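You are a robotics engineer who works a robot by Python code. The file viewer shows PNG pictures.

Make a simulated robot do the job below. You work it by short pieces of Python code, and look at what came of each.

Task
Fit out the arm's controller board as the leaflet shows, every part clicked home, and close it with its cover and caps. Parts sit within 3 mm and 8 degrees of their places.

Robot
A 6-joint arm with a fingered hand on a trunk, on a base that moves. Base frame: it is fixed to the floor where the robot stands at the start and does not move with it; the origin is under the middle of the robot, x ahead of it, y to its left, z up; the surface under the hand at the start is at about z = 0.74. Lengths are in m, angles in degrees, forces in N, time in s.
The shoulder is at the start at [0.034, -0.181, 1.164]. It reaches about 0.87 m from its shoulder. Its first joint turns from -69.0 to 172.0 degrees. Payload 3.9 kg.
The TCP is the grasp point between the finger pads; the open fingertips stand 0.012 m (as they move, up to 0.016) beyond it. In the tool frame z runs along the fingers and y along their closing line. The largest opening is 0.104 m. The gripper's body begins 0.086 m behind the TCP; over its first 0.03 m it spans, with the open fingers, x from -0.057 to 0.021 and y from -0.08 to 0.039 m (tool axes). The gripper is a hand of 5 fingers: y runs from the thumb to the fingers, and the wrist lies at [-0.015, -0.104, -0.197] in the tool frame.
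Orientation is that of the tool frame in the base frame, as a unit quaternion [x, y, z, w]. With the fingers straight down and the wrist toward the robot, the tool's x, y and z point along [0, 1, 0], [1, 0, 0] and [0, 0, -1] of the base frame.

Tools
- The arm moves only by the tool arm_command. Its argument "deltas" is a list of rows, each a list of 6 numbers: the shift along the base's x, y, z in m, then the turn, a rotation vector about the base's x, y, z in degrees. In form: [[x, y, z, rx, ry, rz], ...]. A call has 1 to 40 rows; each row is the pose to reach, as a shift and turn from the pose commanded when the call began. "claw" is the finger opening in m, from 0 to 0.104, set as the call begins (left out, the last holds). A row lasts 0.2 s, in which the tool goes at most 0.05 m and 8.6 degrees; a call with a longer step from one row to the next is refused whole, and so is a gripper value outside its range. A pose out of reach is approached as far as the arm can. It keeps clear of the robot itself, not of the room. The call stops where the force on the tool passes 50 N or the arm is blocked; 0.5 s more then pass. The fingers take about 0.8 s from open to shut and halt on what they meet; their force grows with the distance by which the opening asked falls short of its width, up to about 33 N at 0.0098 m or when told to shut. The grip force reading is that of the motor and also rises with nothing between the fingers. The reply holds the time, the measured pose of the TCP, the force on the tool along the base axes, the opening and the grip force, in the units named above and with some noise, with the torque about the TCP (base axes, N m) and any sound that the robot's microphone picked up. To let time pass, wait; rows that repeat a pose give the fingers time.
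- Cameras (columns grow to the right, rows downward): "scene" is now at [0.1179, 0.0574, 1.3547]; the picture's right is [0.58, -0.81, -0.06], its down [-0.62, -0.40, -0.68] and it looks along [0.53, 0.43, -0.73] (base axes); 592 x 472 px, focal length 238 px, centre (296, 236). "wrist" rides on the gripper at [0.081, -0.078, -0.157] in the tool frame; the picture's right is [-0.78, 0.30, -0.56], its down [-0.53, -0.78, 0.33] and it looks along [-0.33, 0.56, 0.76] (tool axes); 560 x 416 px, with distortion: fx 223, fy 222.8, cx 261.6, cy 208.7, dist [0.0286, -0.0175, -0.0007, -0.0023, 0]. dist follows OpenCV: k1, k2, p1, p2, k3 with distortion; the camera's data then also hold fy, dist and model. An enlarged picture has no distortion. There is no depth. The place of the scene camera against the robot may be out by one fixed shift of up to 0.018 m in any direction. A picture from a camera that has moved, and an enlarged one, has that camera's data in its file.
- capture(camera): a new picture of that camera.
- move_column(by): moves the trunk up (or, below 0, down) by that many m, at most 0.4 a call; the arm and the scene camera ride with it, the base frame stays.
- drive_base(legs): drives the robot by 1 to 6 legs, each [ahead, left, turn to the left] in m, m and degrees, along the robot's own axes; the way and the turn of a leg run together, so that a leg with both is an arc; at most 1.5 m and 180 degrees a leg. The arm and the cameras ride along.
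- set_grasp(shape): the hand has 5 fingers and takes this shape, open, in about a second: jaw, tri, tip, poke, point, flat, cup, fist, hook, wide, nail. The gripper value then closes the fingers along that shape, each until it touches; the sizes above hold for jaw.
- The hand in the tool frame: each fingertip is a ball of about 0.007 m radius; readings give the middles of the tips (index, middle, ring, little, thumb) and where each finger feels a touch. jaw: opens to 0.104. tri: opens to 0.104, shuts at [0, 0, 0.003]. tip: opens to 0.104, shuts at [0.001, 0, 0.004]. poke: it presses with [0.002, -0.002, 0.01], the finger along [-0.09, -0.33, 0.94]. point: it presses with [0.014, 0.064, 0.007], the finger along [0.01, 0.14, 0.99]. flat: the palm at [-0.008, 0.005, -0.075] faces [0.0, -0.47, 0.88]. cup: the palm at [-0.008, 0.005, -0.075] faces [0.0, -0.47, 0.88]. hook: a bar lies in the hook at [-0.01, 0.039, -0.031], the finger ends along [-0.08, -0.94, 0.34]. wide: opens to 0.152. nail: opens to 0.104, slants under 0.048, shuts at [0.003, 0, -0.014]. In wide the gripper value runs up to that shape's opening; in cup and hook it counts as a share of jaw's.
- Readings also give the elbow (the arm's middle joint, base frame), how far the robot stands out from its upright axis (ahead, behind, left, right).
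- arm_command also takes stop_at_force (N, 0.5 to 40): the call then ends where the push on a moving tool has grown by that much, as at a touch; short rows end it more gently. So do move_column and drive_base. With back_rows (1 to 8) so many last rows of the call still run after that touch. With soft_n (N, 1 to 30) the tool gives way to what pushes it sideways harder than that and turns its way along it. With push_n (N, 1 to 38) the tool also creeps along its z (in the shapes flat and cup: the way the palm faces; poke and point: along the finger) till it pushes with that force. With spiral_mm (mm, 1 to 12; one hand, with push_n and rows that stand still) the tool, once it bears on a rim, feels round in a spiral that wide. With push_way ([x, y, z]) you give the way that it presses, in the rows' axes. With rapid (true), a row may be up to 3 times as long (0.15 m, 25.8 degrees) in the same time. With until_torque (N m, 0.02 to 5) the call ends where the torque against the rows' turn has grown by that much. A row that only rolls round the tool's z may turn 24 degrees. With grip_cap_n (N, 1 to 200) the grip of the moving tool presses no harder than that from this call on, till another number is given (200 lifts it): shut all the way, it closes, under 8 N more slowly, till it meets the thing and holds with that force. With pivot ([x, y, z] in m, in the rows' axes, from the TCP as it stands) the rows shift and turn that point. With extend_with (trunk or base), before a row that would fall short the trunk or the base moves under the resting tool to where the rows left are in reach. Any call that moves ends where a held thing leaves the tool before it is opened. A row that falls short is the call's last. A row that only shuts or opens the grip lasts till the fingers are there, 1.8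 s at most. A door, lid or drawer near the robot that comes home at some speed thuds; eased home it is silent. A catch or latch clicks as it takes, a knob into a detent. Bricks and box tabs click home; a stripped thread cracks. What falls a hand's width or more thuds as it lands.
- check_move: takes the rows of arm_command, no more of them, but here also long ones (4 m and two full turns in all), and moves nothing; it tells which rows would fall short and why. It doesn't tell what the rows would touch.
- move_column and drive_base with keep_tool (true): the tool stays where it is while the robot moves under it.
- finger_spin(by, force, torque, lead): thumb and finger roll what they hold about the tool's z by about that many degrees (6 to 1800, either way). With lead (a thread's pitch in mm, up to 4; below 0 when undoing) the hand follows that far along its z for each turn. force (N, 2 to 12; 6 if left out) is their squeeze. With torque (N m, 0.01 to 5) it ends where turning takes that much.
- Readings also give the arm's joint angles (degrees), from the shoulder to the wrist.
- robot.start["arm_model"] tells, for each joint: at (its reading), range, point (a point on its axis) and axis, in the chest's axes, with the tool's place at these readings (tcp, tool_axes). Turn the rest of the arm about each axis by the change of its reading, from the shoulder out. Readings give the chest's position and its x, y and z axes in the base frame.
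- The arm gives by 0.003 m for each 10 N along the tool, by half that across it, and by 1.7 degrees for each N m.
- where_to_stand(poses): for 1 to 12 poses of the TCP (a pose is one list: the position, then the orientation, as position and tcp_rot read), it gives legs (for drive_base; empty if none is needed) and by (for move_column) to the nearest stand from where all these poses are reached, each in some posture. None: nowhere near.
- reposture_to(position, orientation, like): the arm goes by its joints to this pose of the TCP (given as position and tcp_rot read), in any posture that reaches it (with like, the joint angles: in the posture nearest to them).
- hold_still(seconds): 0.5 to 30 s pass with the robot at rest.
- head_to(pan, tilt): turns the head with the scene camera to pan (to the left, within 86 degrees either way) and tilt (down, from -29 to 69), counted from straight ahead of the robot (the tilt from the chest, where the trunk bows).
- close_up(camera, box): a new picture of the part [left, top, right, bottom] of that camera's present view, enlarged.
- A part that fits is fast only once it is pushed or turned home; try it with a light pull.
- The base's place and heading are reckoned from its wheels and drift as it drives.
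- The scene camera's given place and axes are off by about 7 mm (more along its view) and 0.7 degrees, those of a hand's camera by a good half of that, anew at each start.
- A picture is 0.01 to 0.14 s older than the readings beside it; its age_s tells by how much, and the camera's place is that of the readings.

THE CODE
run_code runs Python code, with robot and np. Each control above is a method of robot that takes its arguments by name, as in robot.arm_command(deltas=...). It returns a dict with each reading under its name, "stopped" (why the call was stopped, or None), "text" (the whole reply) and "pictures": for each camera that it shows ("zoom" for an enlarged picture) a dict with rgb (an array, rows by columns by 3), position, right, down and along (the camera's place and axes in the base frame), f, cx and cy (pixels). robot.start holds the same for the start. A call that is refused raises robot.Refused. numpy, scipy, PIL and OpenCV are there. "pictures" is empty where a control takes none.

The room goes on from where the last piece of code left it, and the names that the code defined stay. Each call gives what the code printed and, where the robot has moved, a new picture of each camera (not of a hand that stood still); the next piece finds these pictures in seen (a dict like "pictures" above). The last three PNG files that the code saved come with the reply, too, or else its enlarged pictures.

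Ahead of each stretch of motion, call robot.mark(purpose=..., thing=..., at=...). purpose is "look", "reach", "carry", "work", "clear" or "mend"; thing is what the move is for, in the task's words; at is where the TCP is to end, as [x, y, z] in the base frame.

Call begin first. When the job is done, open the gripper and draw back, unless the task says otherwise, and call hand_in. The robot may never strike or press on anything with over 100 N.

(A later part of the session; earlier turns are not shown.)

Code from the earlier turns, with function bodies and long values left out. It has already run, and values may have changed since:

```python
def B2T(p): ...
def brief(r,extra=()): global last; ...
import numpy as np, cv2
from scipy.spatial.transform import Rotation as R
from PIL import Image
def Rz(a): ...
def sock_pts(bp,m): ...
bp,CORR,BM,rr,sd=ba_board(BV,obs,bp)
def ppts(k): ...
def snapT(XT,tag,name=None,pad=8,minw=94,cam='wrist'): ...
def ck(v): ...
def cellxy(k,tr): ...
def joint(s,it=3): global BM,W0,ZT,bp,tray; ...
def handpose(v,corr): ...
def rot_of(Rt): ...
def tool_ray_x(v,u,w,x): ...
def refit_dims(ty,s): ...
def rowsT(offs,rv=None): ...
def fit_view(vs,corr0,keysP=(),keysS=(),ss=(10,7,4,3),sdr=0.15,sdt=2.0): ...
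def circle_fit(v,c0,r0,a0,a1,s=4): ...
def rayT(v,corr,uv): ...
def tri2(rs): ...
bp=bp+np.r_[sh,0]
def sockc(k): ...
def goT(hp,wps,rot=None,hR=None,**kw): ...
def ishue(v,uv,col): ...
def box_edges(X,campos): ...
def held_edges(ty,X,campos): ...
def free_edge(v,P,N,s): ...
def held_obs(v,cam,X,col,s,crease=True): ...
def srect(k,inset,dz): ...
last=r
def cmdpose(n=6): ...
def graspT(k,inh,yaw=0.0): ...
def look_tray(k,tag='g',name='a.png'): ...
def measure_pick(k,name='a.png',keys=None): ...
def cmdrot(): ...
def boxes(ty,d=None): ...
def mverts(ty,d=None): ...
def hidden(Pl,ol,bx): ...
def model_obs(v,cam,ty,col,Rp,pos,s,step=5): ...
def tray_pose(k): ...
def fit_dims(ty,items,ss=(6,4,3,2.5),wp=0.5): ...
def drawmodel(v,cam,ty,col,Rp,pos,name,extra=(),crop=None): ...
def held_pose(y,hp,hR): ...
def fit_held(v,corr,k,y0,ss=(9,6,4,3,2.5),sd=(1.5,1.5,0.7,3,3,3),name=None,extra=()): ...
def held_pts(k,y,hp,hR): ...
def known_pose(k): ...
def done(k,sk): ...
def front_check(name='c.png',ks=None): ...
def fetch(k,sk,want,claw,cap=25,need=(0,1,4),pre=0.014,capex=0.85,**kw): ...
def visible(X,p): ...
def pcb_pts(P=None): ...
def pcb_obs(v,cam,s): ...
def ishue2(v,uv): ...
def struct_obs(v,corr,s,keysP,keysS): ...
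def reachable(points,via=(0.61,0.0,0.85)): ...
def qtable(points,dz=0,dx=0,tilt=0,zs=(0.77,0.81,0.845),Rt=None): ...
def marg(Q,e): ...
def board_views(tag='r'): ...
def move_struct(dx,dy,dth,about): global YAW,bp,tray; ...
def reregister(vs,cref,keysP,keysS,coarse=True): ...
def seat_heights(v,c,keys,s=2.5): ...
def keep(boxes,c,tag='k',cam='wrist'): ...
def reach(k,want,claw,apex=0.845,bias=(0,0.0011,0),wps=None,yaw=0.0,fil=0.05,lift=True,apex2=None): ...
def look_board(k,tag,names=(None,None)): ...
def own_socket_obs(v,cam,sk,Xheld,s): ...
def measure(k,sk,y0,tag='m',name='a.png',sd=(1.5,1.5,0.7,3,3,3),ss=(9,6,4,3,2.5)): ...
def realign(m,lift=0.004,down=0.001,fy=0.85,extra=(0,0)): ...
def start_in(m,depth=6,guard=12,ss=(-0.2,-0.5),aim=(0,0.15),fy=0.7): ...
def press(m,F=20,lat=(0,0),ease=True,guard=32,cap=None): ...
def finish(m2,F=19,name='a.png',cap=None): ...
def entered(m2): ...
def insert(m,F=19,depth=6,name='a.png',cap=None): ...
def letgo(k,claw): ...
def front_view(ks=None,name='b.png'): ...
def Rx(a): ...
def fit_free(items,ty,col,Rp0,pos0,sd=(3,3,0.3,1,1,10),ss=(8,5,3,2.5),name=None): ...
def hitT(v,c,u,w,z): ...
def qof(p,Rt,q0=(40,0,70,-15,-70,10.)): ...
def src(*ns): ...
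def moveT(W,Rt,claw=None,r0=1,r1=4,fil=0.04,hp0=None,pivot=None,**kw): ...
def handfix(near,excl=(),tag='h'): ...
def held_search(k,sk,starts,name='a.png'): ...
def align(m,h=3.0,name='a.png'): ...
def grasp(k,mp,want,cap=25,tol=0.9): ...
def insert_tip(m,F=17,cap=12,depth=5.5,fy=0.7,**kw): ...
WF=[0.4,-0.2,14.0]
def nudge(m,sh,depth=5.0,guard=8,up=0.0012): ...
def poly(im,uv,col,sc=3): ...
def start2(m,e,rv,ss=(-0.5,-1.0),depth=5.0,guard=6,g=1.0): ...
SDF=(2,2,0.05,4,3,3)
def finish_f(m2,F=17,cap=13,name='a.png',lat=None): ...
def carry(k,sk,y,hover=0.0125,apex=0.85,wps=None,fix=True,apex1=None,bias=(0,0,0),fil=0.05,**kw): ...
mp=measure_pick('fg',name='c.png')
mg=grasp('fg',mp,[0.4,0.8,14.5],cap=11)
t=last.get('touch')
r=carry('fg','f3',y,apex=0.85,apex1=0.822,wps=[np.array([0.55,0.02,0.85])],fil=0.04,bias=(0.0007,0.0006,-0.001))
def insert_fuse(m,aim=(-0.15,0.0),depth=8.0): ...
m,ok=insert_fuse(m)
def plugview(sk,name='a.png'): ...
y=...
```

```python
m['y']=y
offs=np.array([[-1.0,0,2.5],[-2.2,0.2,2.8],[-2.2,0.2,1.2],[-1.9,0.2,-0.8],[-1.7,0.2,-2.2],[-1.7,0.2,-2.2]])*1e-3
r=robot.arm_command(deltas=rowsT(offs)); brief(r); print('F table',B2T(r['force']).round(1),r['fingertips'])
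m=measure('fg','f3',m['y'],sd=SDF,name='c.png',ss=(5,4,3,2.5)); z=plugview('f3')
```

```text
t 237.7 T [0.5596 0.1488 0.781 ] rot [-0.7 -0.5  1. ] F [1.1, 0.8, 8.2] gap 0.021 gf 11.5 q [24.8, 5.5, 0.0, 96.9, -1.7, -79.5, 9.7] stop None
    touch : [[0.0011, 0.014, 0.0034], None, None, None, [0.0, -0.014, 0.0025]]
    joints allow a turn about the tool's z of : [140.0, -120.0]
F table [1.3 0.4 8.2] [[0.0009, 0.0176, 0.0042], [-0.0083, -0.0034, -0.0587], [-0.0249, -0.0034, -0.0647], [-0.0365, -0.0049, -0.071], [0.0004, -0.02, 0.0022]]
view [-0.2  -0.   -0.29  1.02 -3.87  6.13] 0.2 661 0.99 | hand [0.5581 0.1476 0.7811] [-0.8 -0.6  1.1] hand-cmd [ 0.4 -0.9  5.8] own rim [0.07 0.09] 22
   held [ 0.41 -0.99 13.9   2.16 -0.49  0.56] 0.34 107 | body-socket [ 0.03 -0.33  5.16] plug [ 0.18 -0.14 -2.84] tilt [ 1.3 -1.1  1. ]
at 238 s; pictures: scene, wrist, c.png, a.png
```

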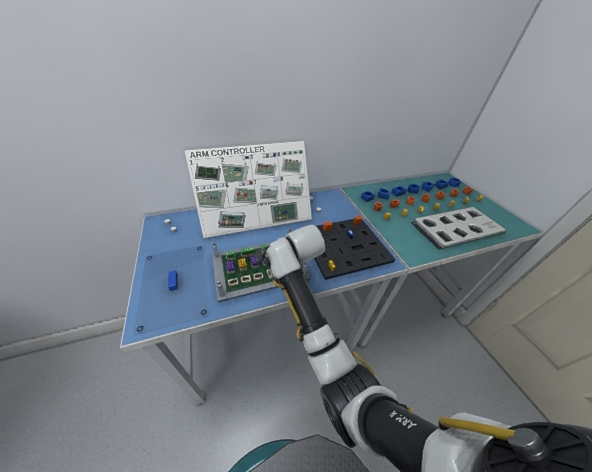

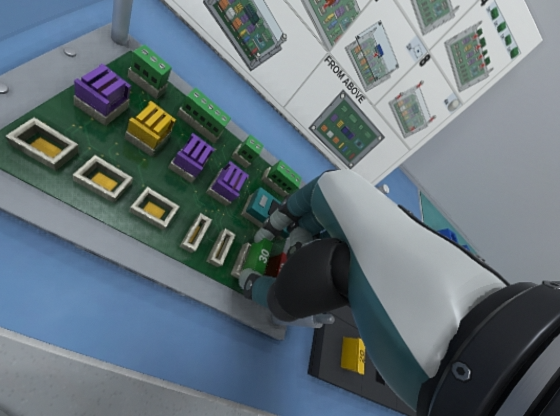

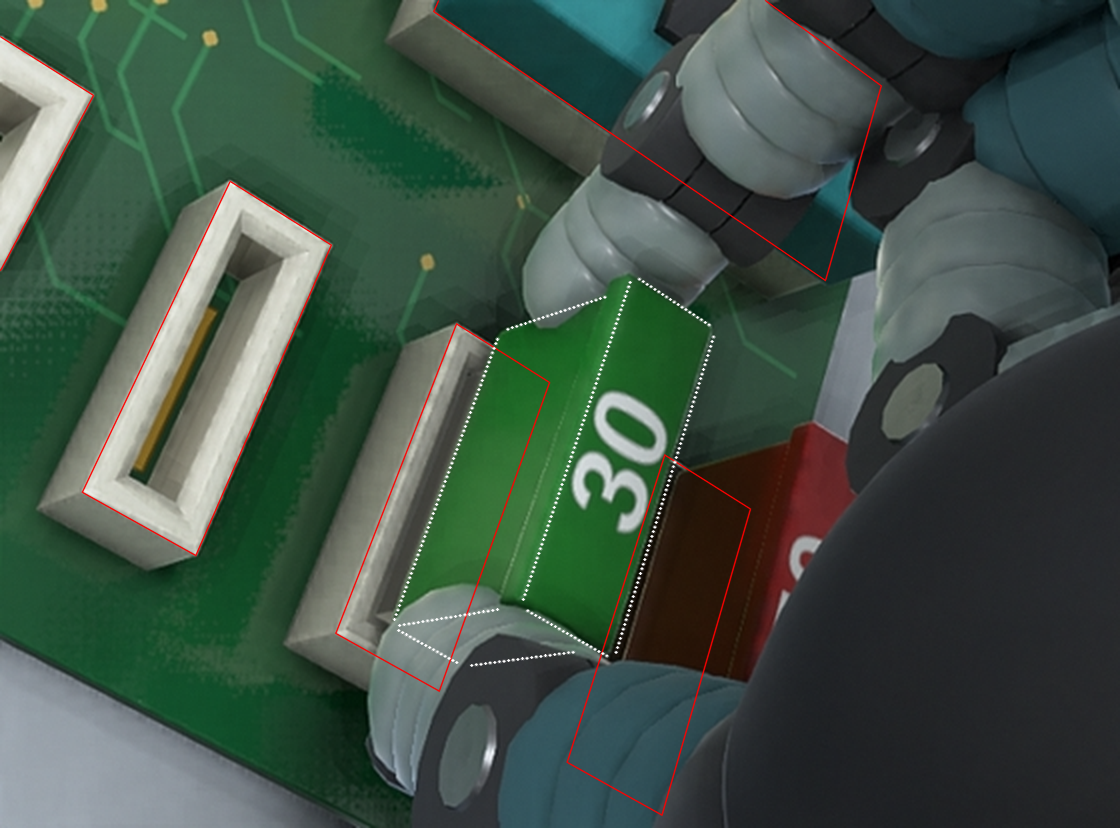

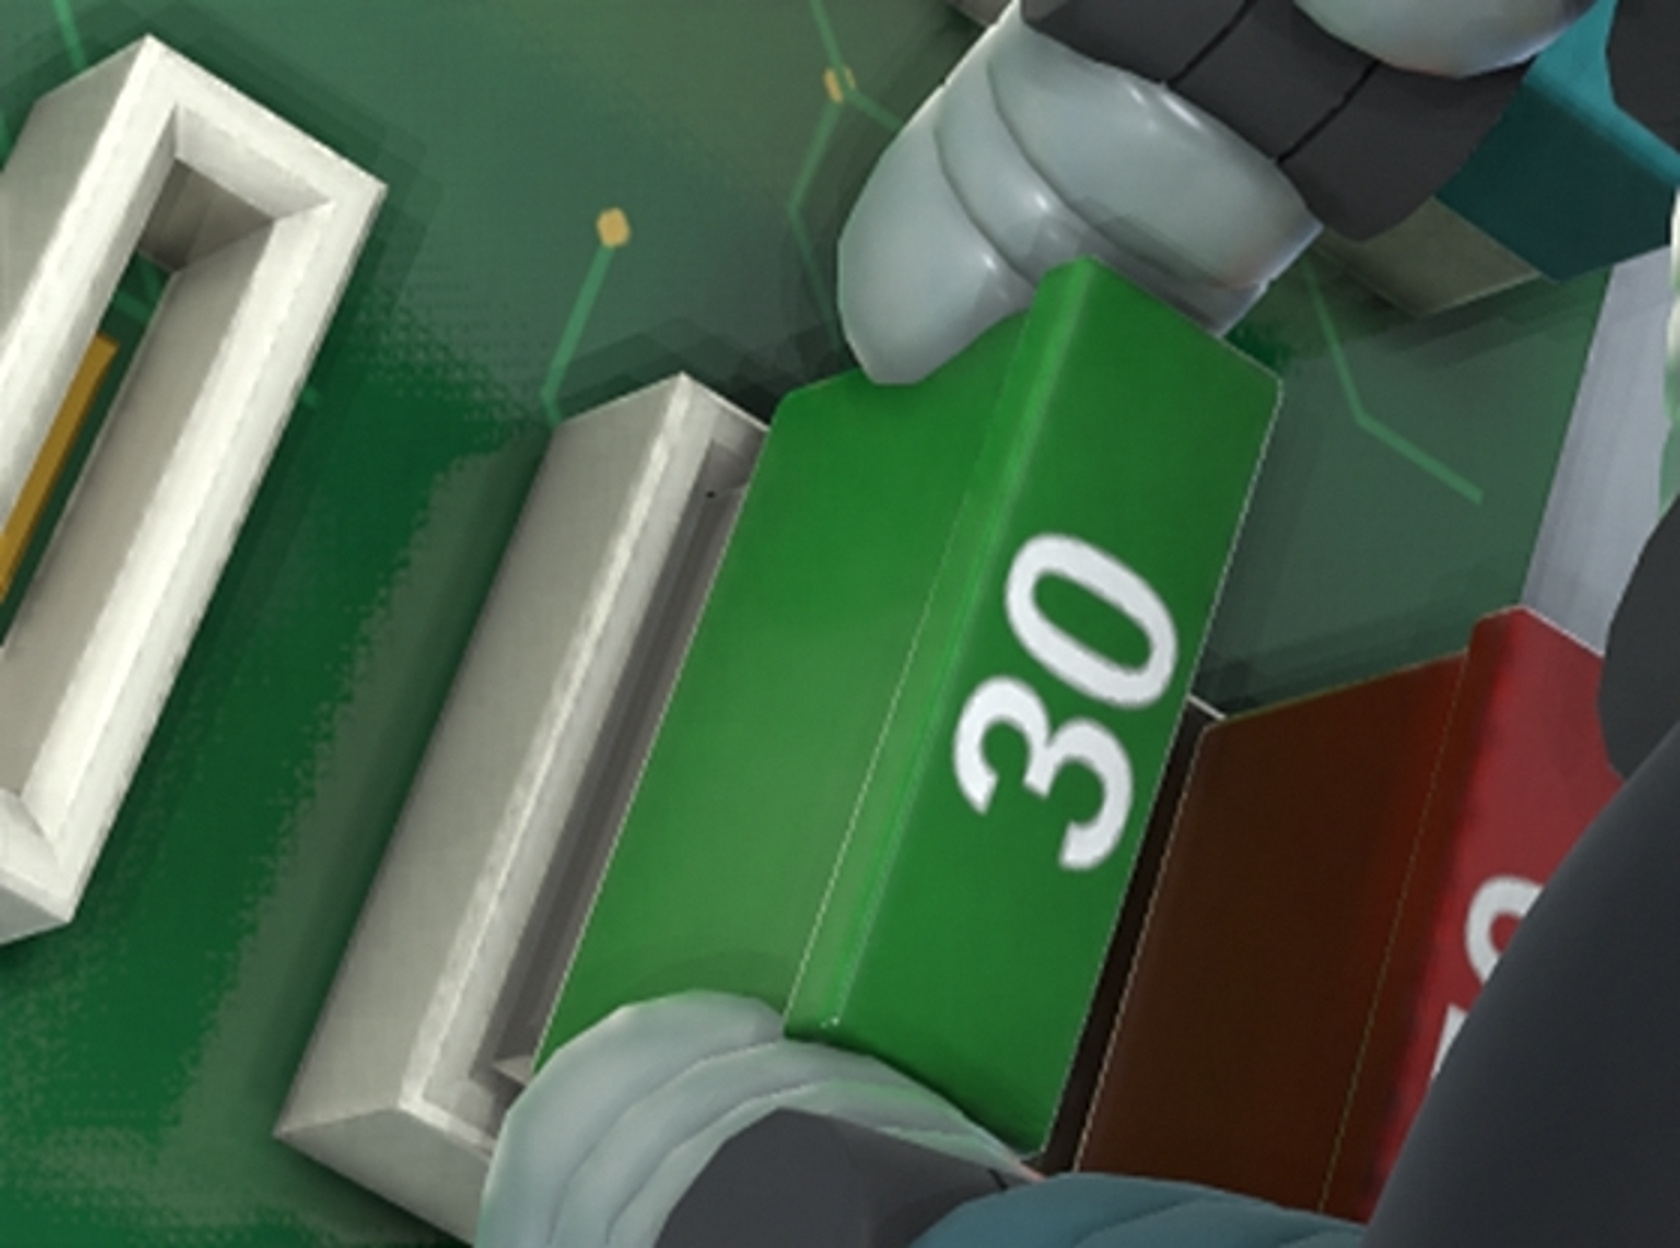

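```python
m,ok=finish_f(m,lat=(0.0003,0.0001))
```

```text
t 239.6 T [0.5599 0.148  0.777 ] rot [-0.8 -0.3  1. ] F [0.7, 1.5, 1.5] gap 0.0209 gf 13.1 q [24.7, 5.5, 0.0, 96.4, -1.7, -79.1, 9.7] stop None
    touch : [[0.0008, 0.013, 0.0039], None, None, None, [0.0, -0.0152, 0.0029]]
    joints allow a turn about the tool's z of : [130.0, -120.0]
    heard : snap
F table [1.1 1.2 1.5]
[[0.0003, 0.0171, 0.0047], [-0.0083, -0.0034, -0.0587], [-0.0249, -0.0034, -0.0647], [-0.0365, -0.0049, -0.071], [0.0008, -0.0205, 0.0034]]
view [-0.27  0.07 -0.28  0.17 -3.38  5.55] 0.19 667 0.99 | hand [0.5585 0.1476 0.7762] [-0.8 -0.3  1.1] hand-cmd [ 0.5 -1.   0.9] own rim [0.09 0.17] 17
   held [ 0.21 -1.15 14.11  2.12  0.21 -0.85] 0.54 102 | body-socket [ 0.2  -0.46  0.07] plug [ 0.21 -0.27 -7.92] tilt [ 1.3 -0.1 -0.4]
HOME
at 240 s; pictures: scene, wrist, a.png
```

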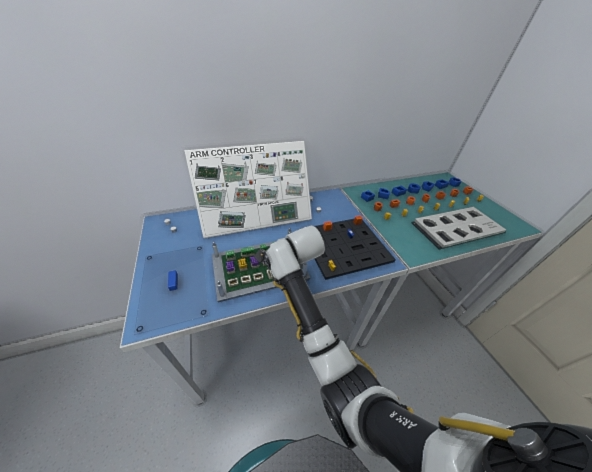

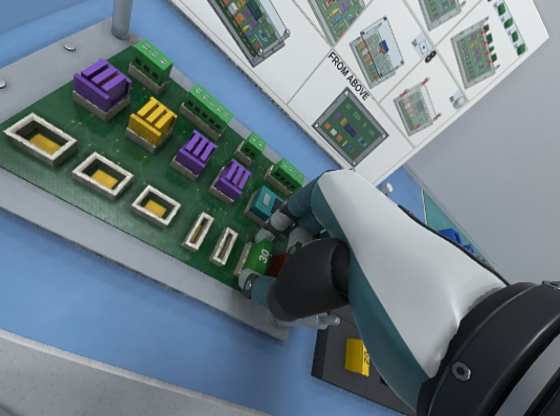

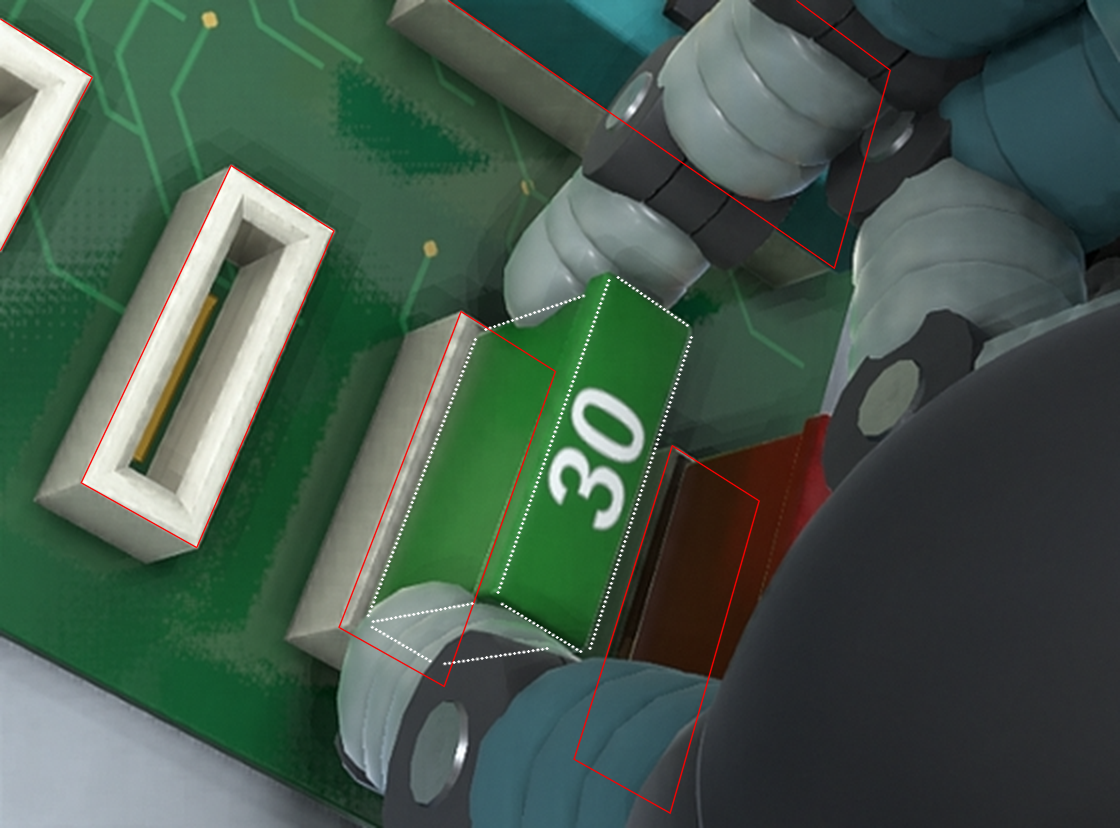

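```python
def fetch_fuse(k,sk,**kw):
    r=reach(k,WF,0.040,apex=0.85,apex2=kw.get('apex2',0.835),fil=0.045,wps=kw.get('wps'),bias=(0.0,0.001,0.016))
    mp=measure_pick(k,name='c.png')
    assert np.abs(mp['inh'][:2]).max()<4
    mg=grasp(k,mp,[0.4,0.6,14.5],cap=11)
    t=last.get('touch'); assert t and t[0] and t[4], t
    assert abs(mg['y'][0])<2 and abs(mg['y'][5])<4
    y=mg['y']*[1,1,1,0.3,0.5,0.5]
    r=carry(k,sk,y,apex=0.85,apex1=kw.get('apex2',0.835),wps=kw.get('wps'),fil=0.045,bias=(0.0007,0.0003,-0.001)); print(r['fingertips'])
    y0=mg['y'].copy(); y0[2]=0.5*(y0[2]+13.8)
    return measure(k,sk,y0,sd=SDF,ss=(8,6,4,3,2.5))
r=letgo('fg',0.038); done('fg','f3')
assert not last.get('touch') or not any(last['touch'])
m=fetch_fuse('fb','f2',wps=[np.array([0.60,0.03,0.85])])
```

```text
t 240.9 T [0.5587 0.148  0.7764] rot [-0.8 -0.1  1. ] F [-0.5, 0.3, 0.2] gap 0.039 gf 0.1 q [24.5, 5.4, 0.0, 96.5, -1.7, -79.2, 9.7] stop None
    mean force : [0.68, 0.79, 0.88]
    joints allow a turn about the tool's z of : [130.0, -120.0]
[[0.0, 0.0259, 0.0043], [-0.0083, -0.0042, -0.0489], [-0.0247, -0.0075, -0.0561], [-0.036, -0.0071, -0.0628], [0.0, -0.0276, 0.0029]]
t 244.7 T [ 0.6515 -0.1302  0.7832] rot [-0.4  0.1  0.7] F [-0.2, -0.6, 0.5] gap 0.0404 gf 0.1 q [48.6, 35.7, 0.0, 47.3, 33.6, -59.7, -14.9] stop None
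    joints allow a turn about the tool's z of : [70.0, -10.0]
[[-0.0006, 0.0269, 0.0037], [-0.0081, -0.0037, -0.0463], [-0.0248, -0.0068, -0.0554], [-0.0363, -0.0082, -0.0609], [0.0, -0.0282, 0.0039]]
view [ 0.12  0.15 -0.24  0.35 -4.21  5.36] 0.69 324 0.72 | hand [ 0.6507 -0.1308  0.7829] [-0.5 -0.4  0.9] part in tool [ 0.18 -0.45 27.74] hand-cmd [ 0.6 -1.  -2.5]
t 247.8 T [ 0.6506 -0.1316  0.7712] rot [-0.4 -0.   0.7] F [1.7, 0.5, -0.9] gap 0.0235 gf 10.8 q [48.5, 35.4, 0.0, 45.3, 33.9, -57.8, -15.9] stop None
    mean force : [0.94, 0.19, 0.3]
    touch : [[0.0004, 0.0138, 0.0043], None, None, None, [0.0, -0.0133, 0.0017]]
    joints allow a turn about the tool's z of : [70.0, -10.0]
[[-0.0002, 0.0178, 0.0042], [-0.0087, -0.0034, -0.0561], [-0.0239, -0.0075, -0.0632], [-0.036, -0.0081, -0.0682], [0.0004, -0.0185, 0.0033]]
view [-0.25 -0.01 -0.4   1.76 -2.52  4.68] 0.62 220 0.65 | hand [ 0.6498 -0.1318  0.7718] [-0.6 -0.   1. ] part in tool [ 1.16  0.74 16.69] hand-cmd [ 0.5 -1.4 -0. ]
   held fit [ 0.26 -0.14 16.64  0.03 -0.76 -0.34] diff [-0.9  -0.88 -0.06  0.03 -0.76 -0.03] 0.64 116
t 251.6 T [0.5585 0.1742 0.7885] rot [0.2 0.5 0.5] F [-0.1, -0.1, -0.3] gap 0.0235 gf 10.6 q [26.6, 1.5, 0.0, 96.8, -4.9, -82.1, 9.9] stop None
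    touch : [[-0.0002, 0.0136, 0.0038], None, None, None, [0.0003, -0.0147, 0.0017]]
    joints allow a turn about the tool's z of : [130.0, -130.0]
[[-0.0002, 0.0178, 0.0042], [-0.0082, -0.0031, -0.0585], [-0.0249, -0.0048, -0.0646], [-0.037, -0.0056, -0.0712], [0.0004, -0.0197, 0.0025]]
view [-0.29 -0.01 -0.36 -0.27 -3.8   6.4 ] 0.2 679 1.0 | hand [0.5569 0.1731 0.789 ] [0.  0.4 0.6] hand-cmd [-1.1  0.1 -1.2] own rim [0.04 0.04] 26
   held [ 1.1  -1.12 15.22  1.5  -0.88  0.15] 0.31 114 | body-socket [-1.26  1.08 11.77] plug [-1.19  1.29  3.77] tilt [ 1.5 -0.5  0.1]
at 252 s; pictures: scene, wrist, c.png, b.png, a.png
```

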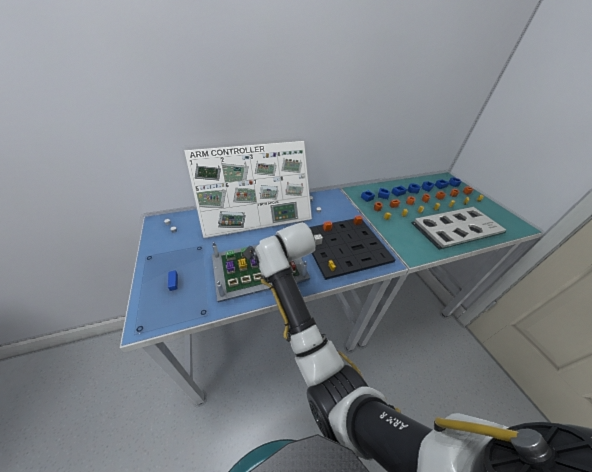

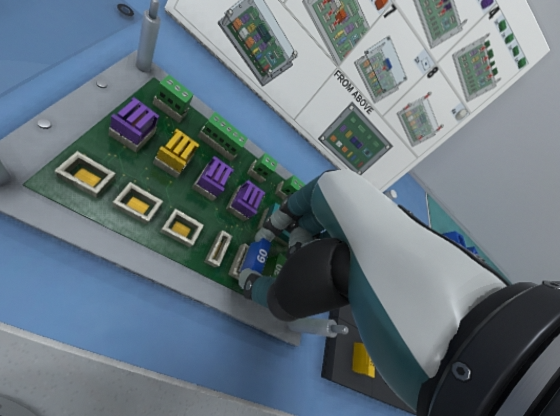

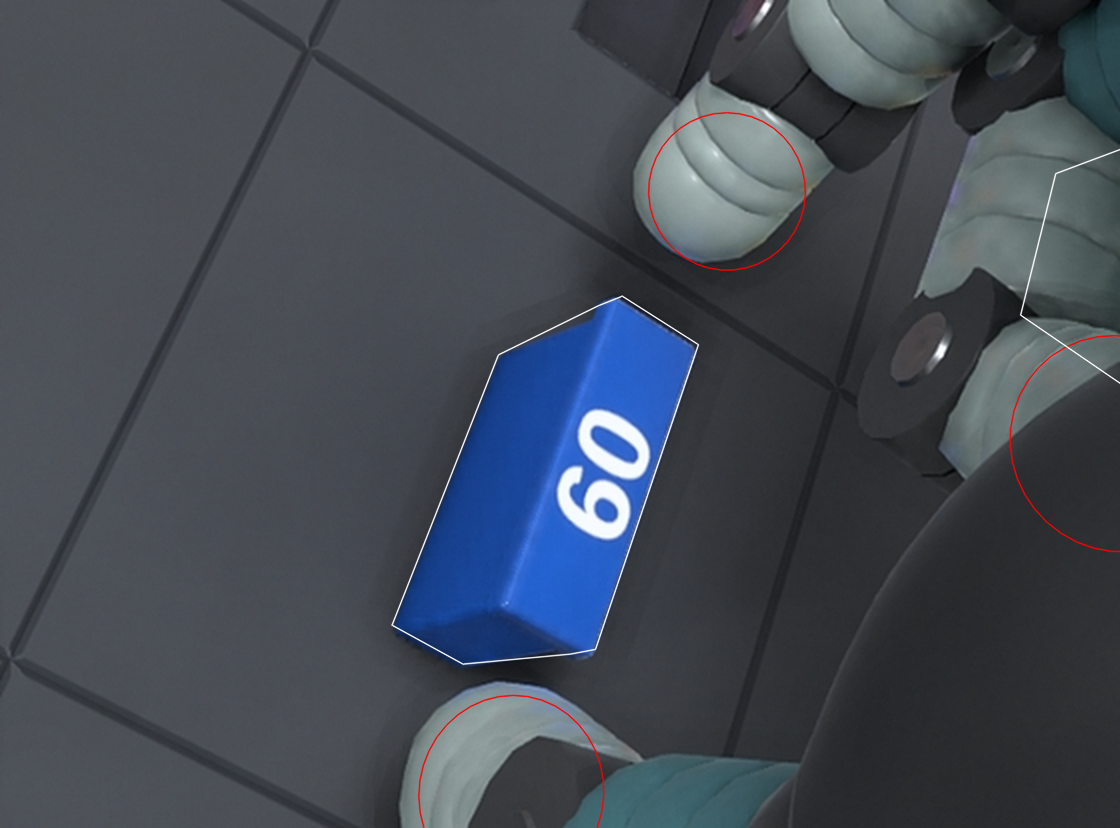

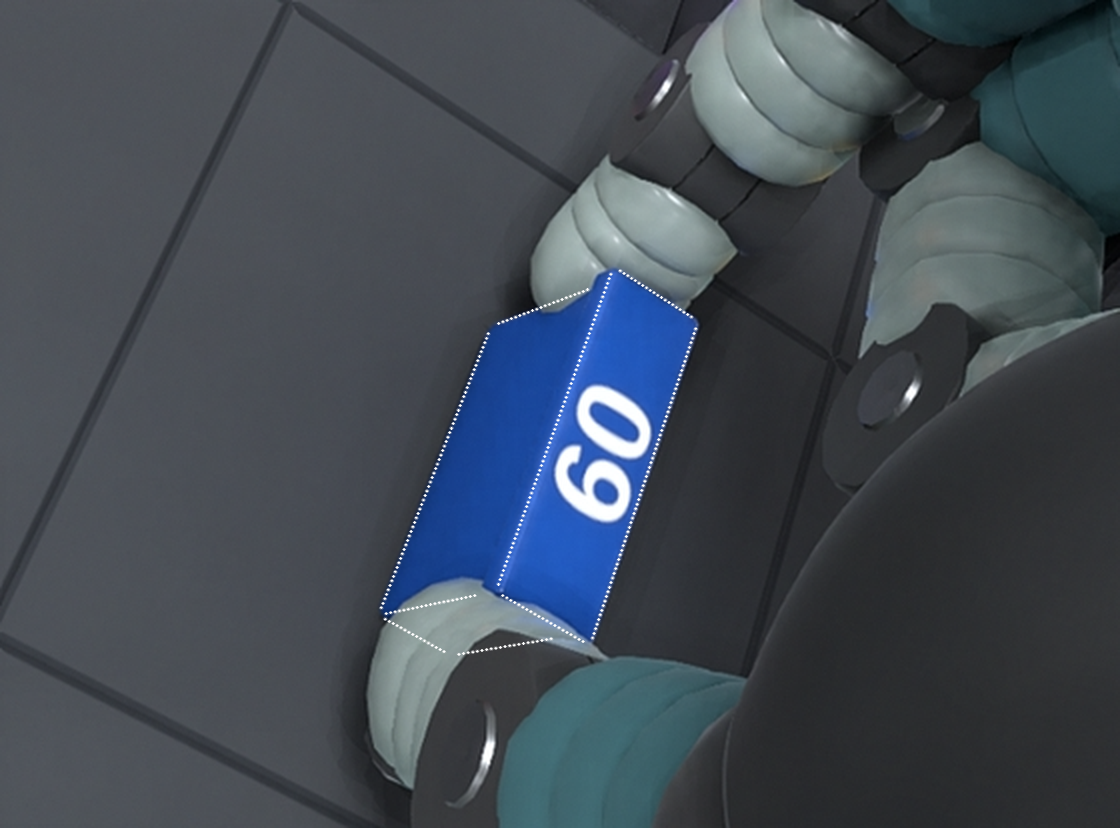

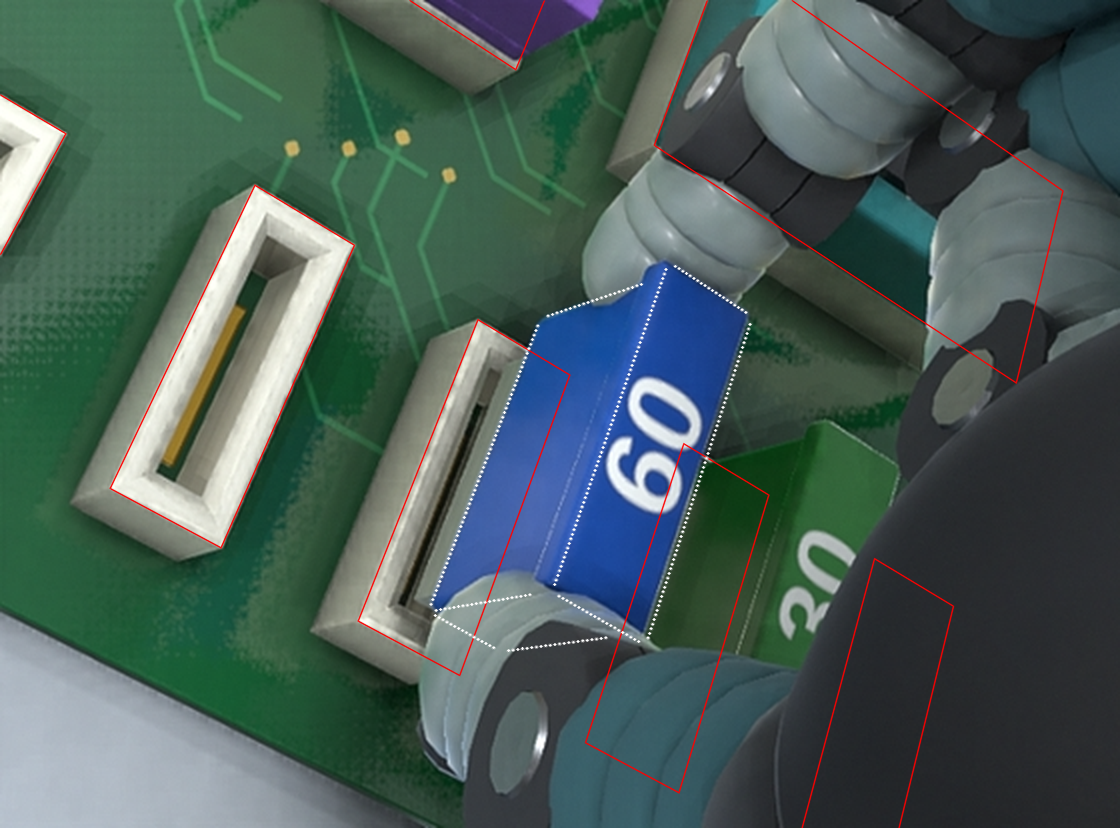

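```python
m['y'][2]=15.0
r=start2(m,(-1.1,1.4,4.0),(-1.0,0,0),ss=(-0.2,-0.9),depth=5.0,guard=13,g=1.0)
m=measure('fb','f2',m['y'],sd=SDF,name='c.png',ss=(6,4,3,2.5)); z=plugview('f2')
```

```text
t 252.9 T [0.5577 0.1733 0.7848] rot [-0.8  0.3  0.6] F [-0.2, 0.7, 4.3] gap 0.0234 gf 11.2 q [26.4, 1.1, 0.0, 95.9, -6.2, -80.9, 9.4] stop None
    touch : [[0.0, 0.0139, 0.0041], None, None, None, [-0.0005, -0.0138, 0.0029]]
    joints allow a turn about the tool's z of : [130.0, -130.0]
F table [0.  0.7 4.3] [[-0.0002, 0.0178, 0.0042], [-0.0082, -0.0031, -0.0585], [-0.0249, -0.0048, -0.0646], [-0.037, -0.0056, -0.0712], [0.0004, -0.0197, 0.0025]]
view [-0.22  0.17 -0.41  0.95 -4.06  5.82] 0.18 652 1.0 | hand [0.5575 0.1719 0.7843] [-1.   0.2  0.6] hand-cmd [-0.7 -1.1  3. ] own rim [0.   0.02] 25
   held [ 1.16 -1.12 15.    2.8  -0.77  0.33] 0.22 112 | body-socket [-0.63 -0.28  7.2 ] plug [-0.56 -0.03 -0.79] tilt [ 1.8 -0.5  0.3]
at 253 s; pictures: scene, wrist, c.png, a.png
```

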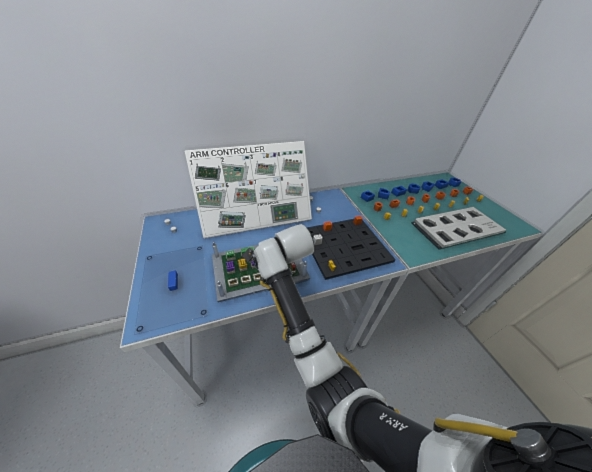

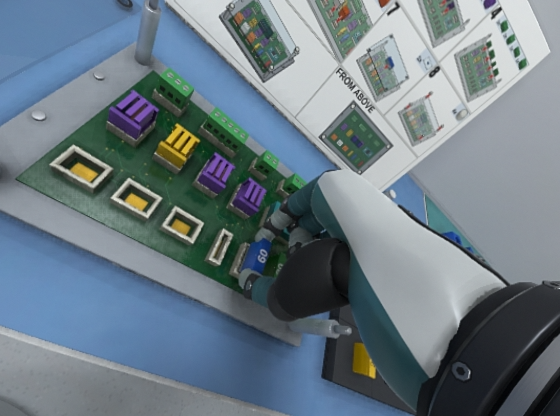

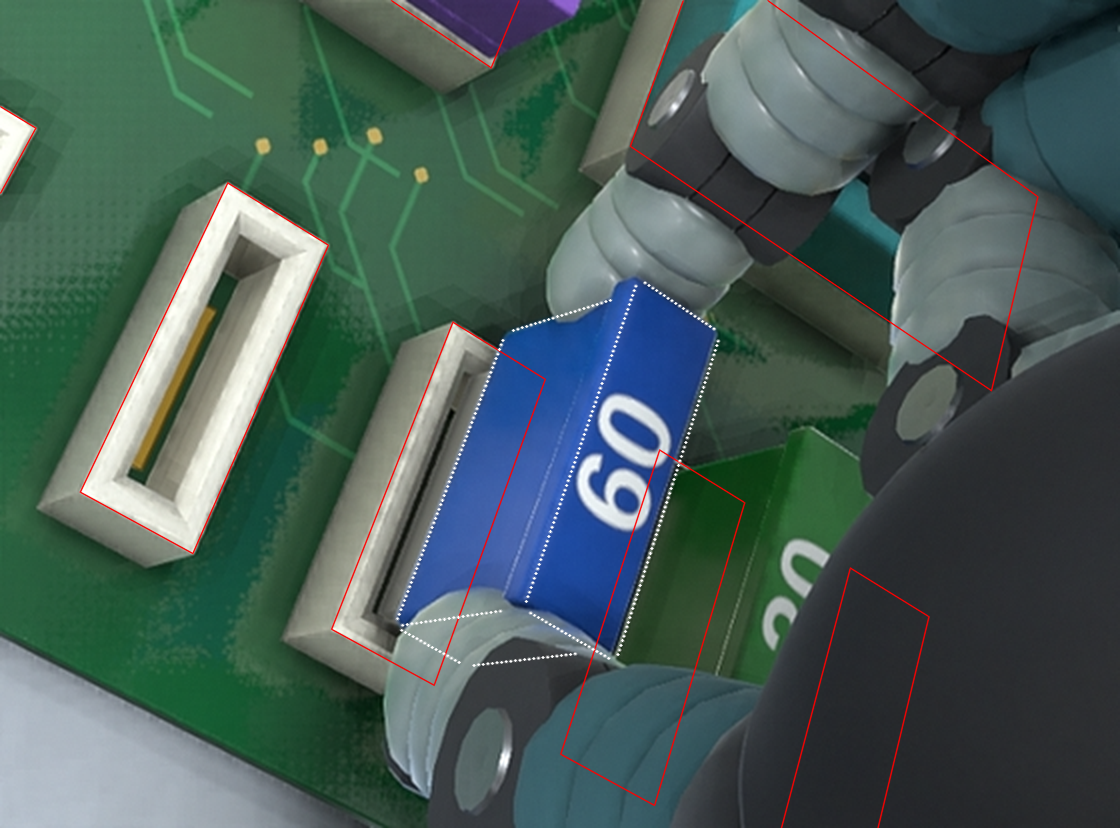

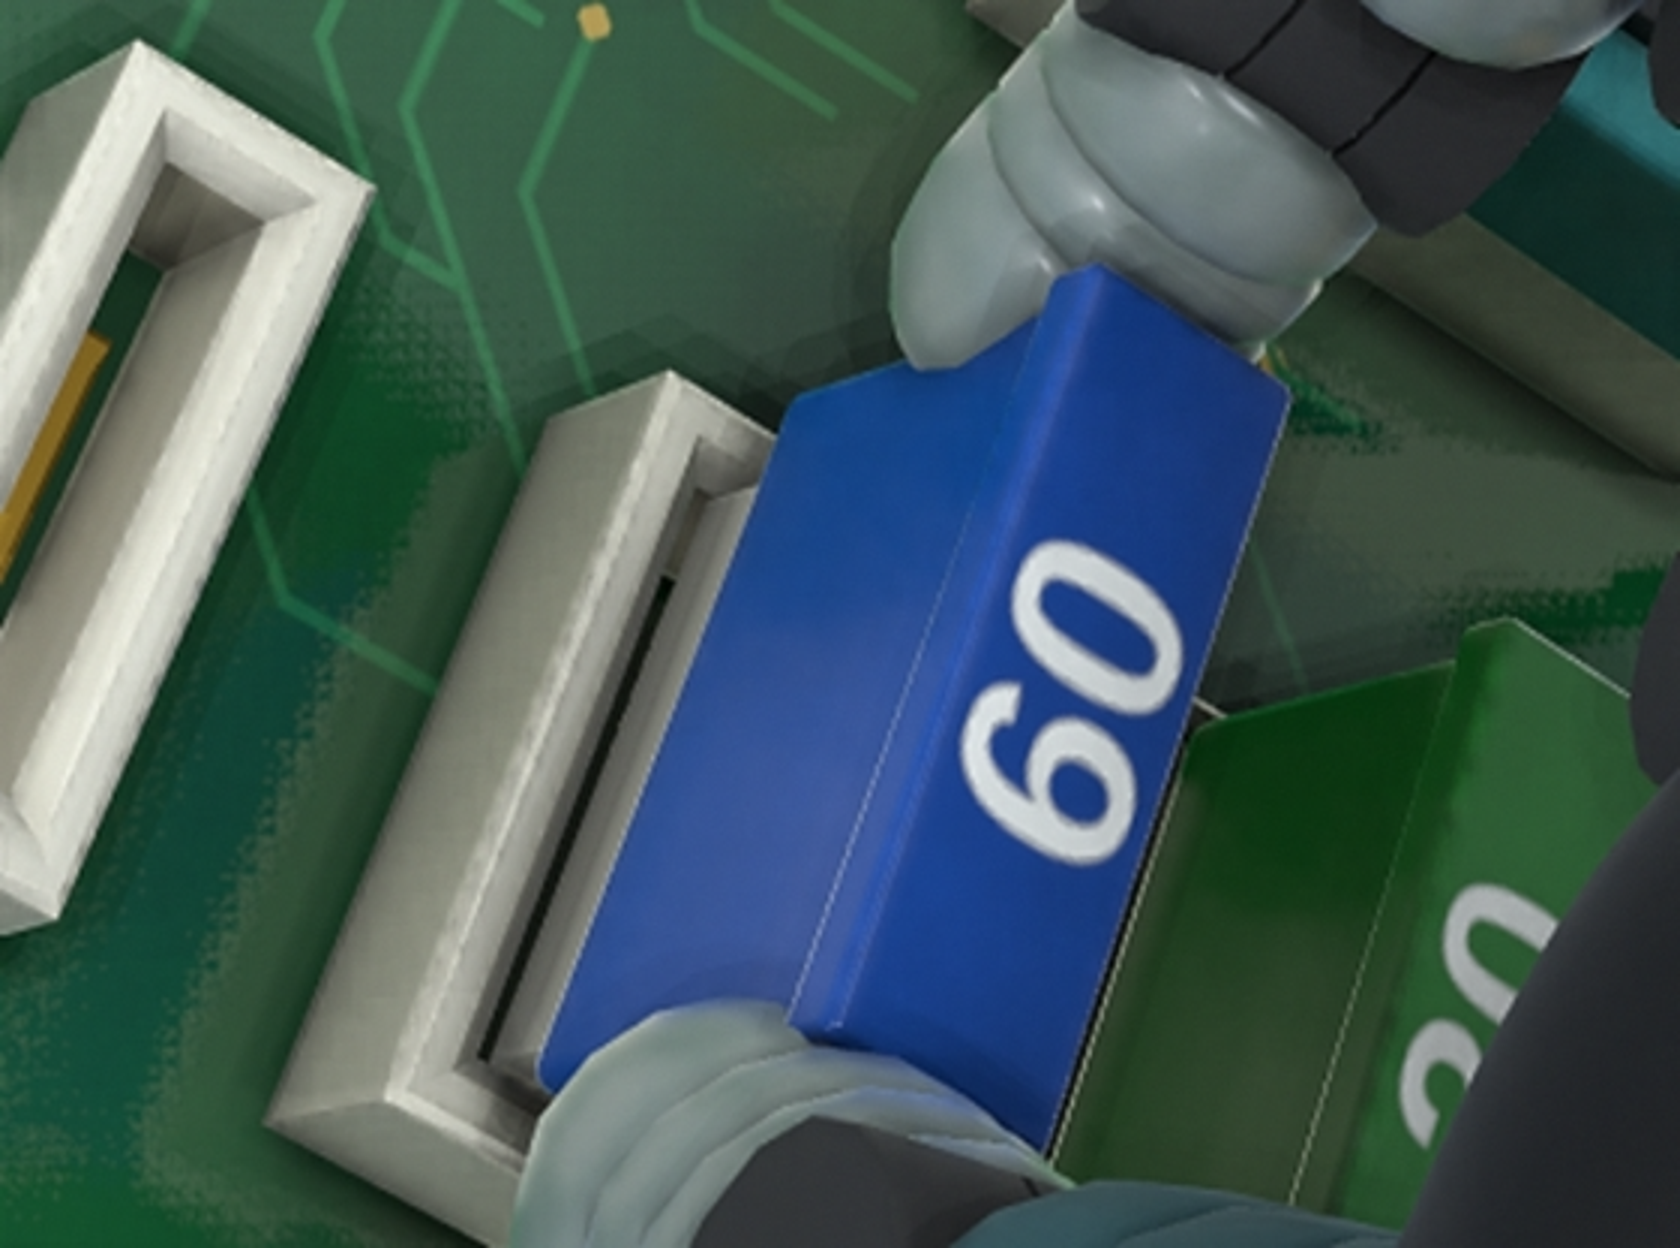

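```python
offs=np.array([[0,1.1,1.0],[0,1.2,-0.5],[0,1.0,-2.5],[0,0.8,-4.5],[0,0.8,-4.5]])*1e-3
r=robot.arm_command(deltas=rowsT(offs)); brief(r); print('F table',B2T(r['force']).round(1),r['fingertips'])
m=measure('fb','f2',m['y'],sd=SDF,name='c.png',ss=(5,4,3,2.5))
if m['plug'][2]<-2.2 and np.abs(m['plug'][:2]).max()<0.8: m,ok=finish_f(m)
else: z=plugview('f2')
```

```text
t 253.9 T [0.5583 0.1741 0.7815] rot [-0.9  0.1  0.6] F [-1.2, -0.3, 8.0] gap 0.025 gf 10.6 q [26.3, 0.9, 0.0, 95.2, -6.4, -80.1, 9.5] stop None
    touch : [[0.0, 0.0141, 0.0049], None, None, None, [-0.0002, -0.0141, 0.0023]]
    joints allow a turn about the tool's z of : [130.0, -120.0]
F table [-1.2  0.1  8. ] [[-0.0002, 0.0178, 0.0042], [-0.0082, -0.0031, -0.0585], [-0.0254, -0.0032, -0.0656], [-0.0363, -0.0049, -0.0709], [-0.0001, -0.0194, 0.0015]]
view [-0.25  0.09 -0.42  0.37 -3.44  6.09] 0.21 645 0.99 | hand [0.5582 0.1735 0.7815] [-1.   0.1  0.6] hand-cmd [-0.3 -0.6  4.7] own rim [0.01 0.18] 18
   held [ 1.44 -0.33 15.    3.45 -1.18  0.74] 0.3 73 | body-socket [0.94 1.57 4.4 ] plug [ 1.09  1.91 -3.6 ] tilt [ 2.4 -1.1  0.7]
at 254 s; pictures: scene, wrist, c.png, a.png
```

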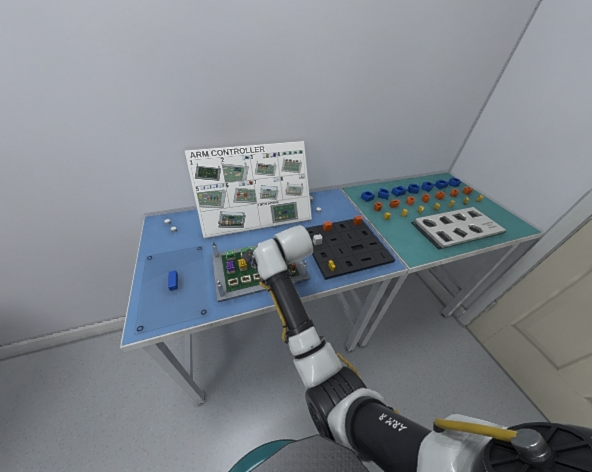

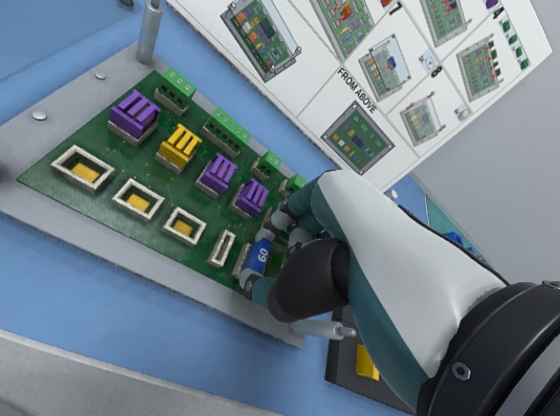

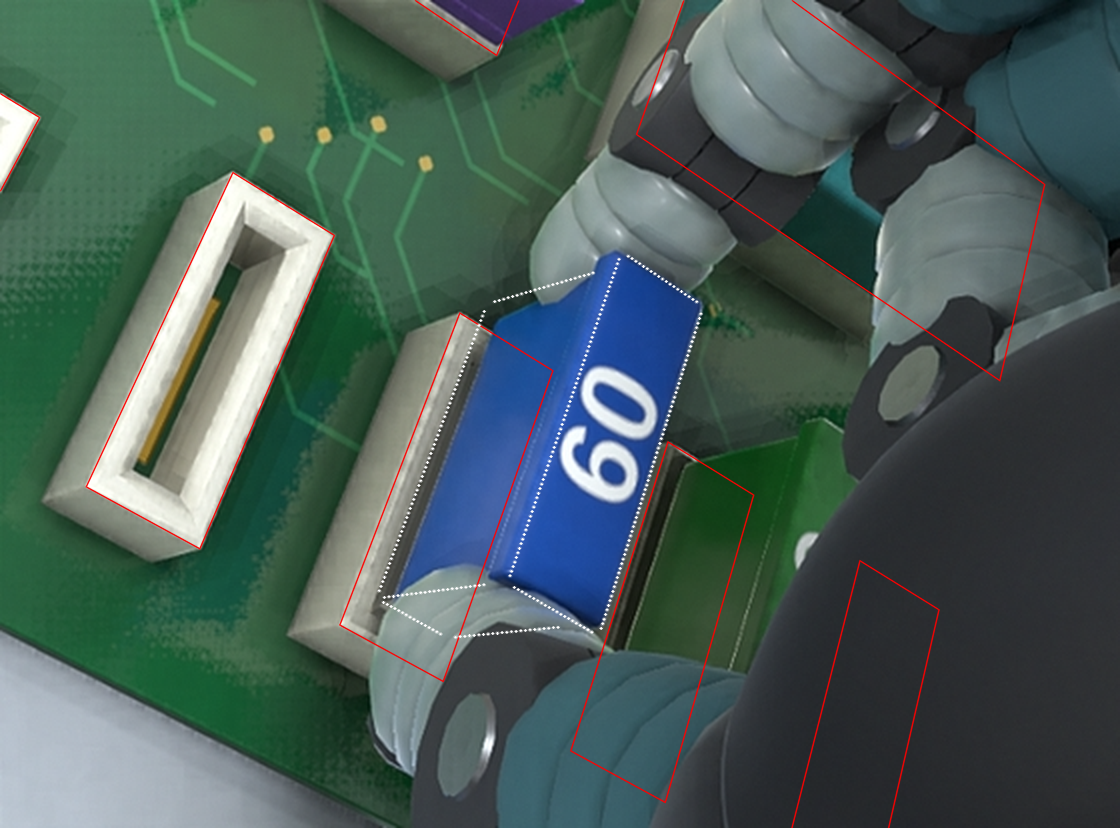

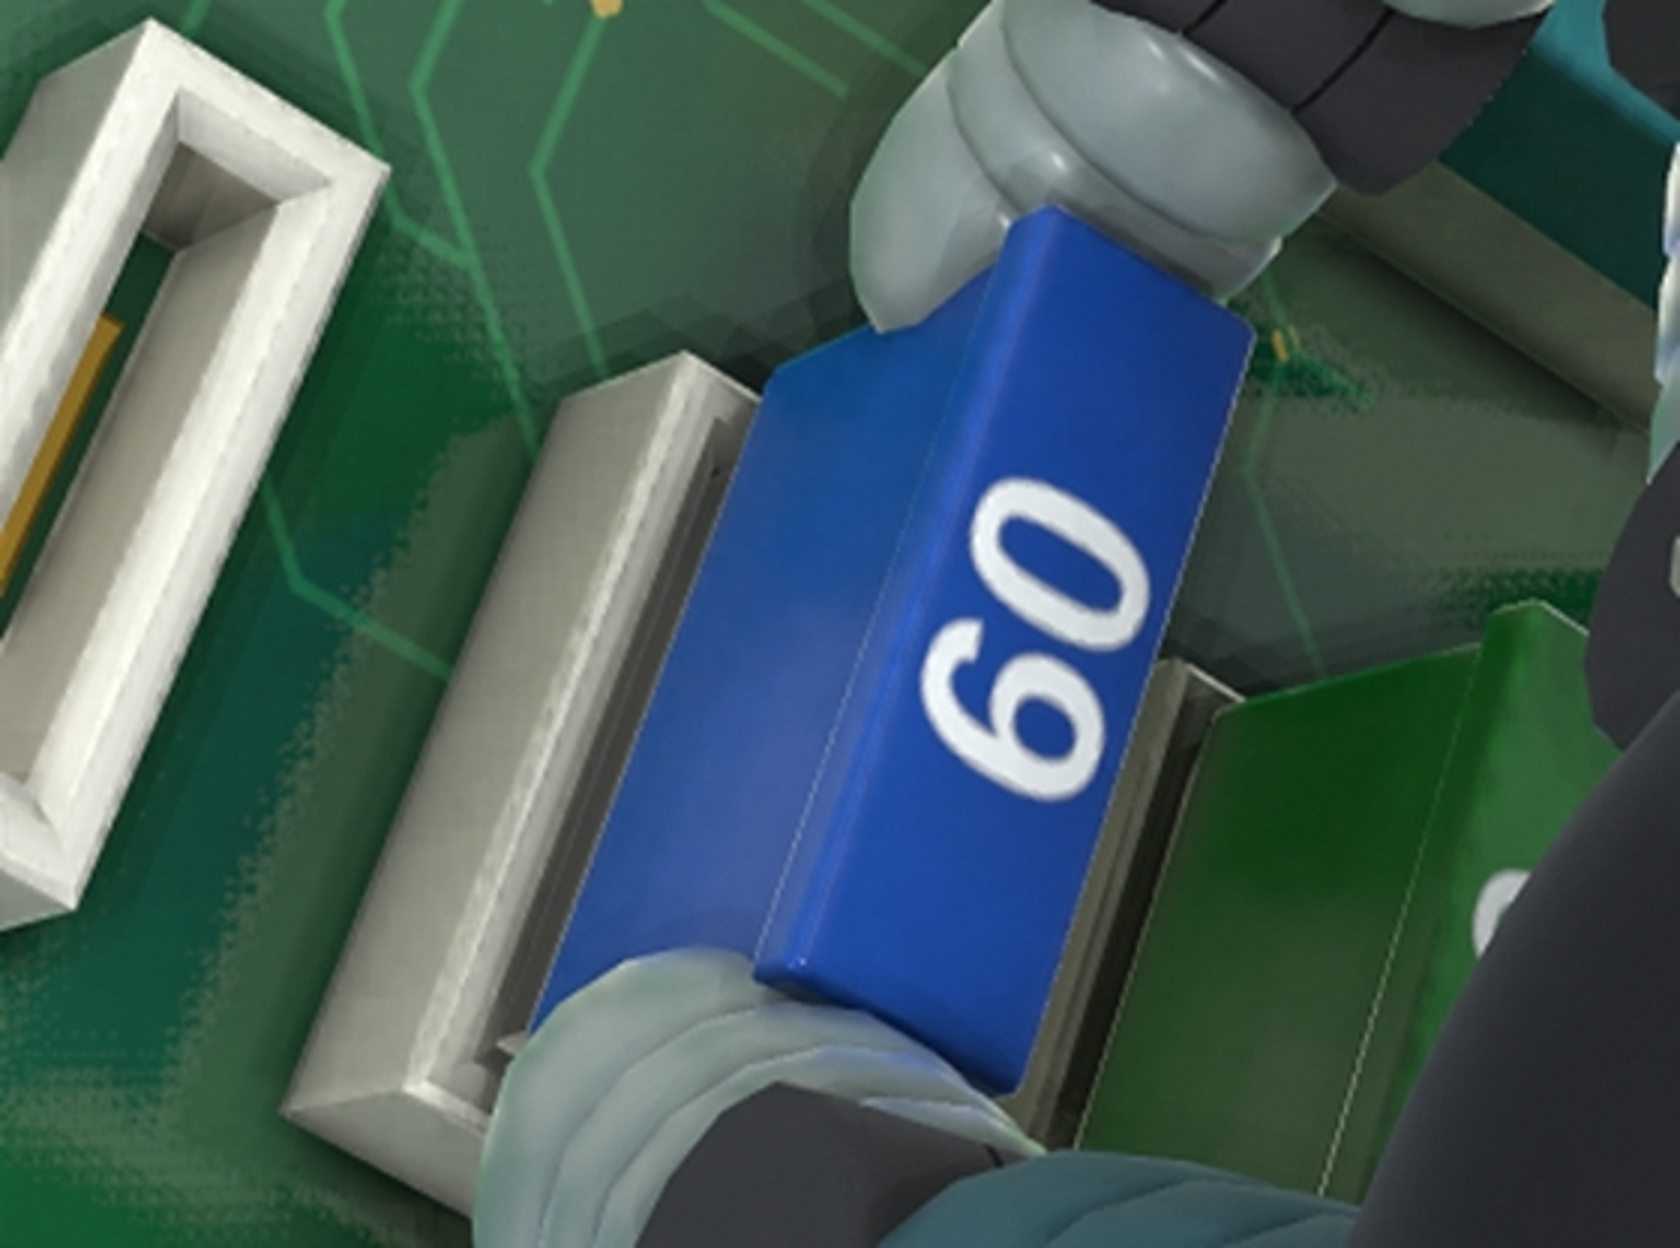

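```python
def refit(m,starts,sd=SDF,ss=(7,5,4,3,2.5),name='b.png'):
    out=[]
    for x0 in starts:
        y,e,n,sg=fit_held(m['vs'][0],m['c'],m['k'],np.array(x0,float),sd=sd,ss=ss); out.append((n/(0.3+e),y))
    y=max(out,key=lambda t:t[0])[1]; y,e,n,sg=fit_held(m['vs'][0],m['c'],m['k'],y,sd=sd,ss=(3,2.5),name=name)
    Xh,Rp=held_pts(m['k'],y,m['hp'],m['hR']); m['tilt']=np.degrees(R.from_matrix(Rp@Rz(-bp[3])).as_rotvec()); b=m['hp']+m['hR']@y[:3]*1e-3-sockc(m['sk'])
    m['y']=y; m['err']=b*1e3; m['plug']=(b+Rp@[0,0,-0.008])*1e3
    print(y.round(2),round(e,2),n,'body',m['err'].round(2),'plug',m['plug'].round(2),'tilt',m['tilt'].round(1)); return m
m=refit(m,[[0,-1.1,15,-2,0,0],[0.3,-1.1,15,0,0,0],[-0.3,-1,15,-3,1,0]])
```

```text
[-0.11 -0.77 15.   -1.6   1.14 -0.98] 0.27 116 body [0.52 0.01 4.42] plug [ 0.35 -0.35 -3.57] tilt [-2.6  1.2 -1.1]
at 254 s; pictures: b.png
```

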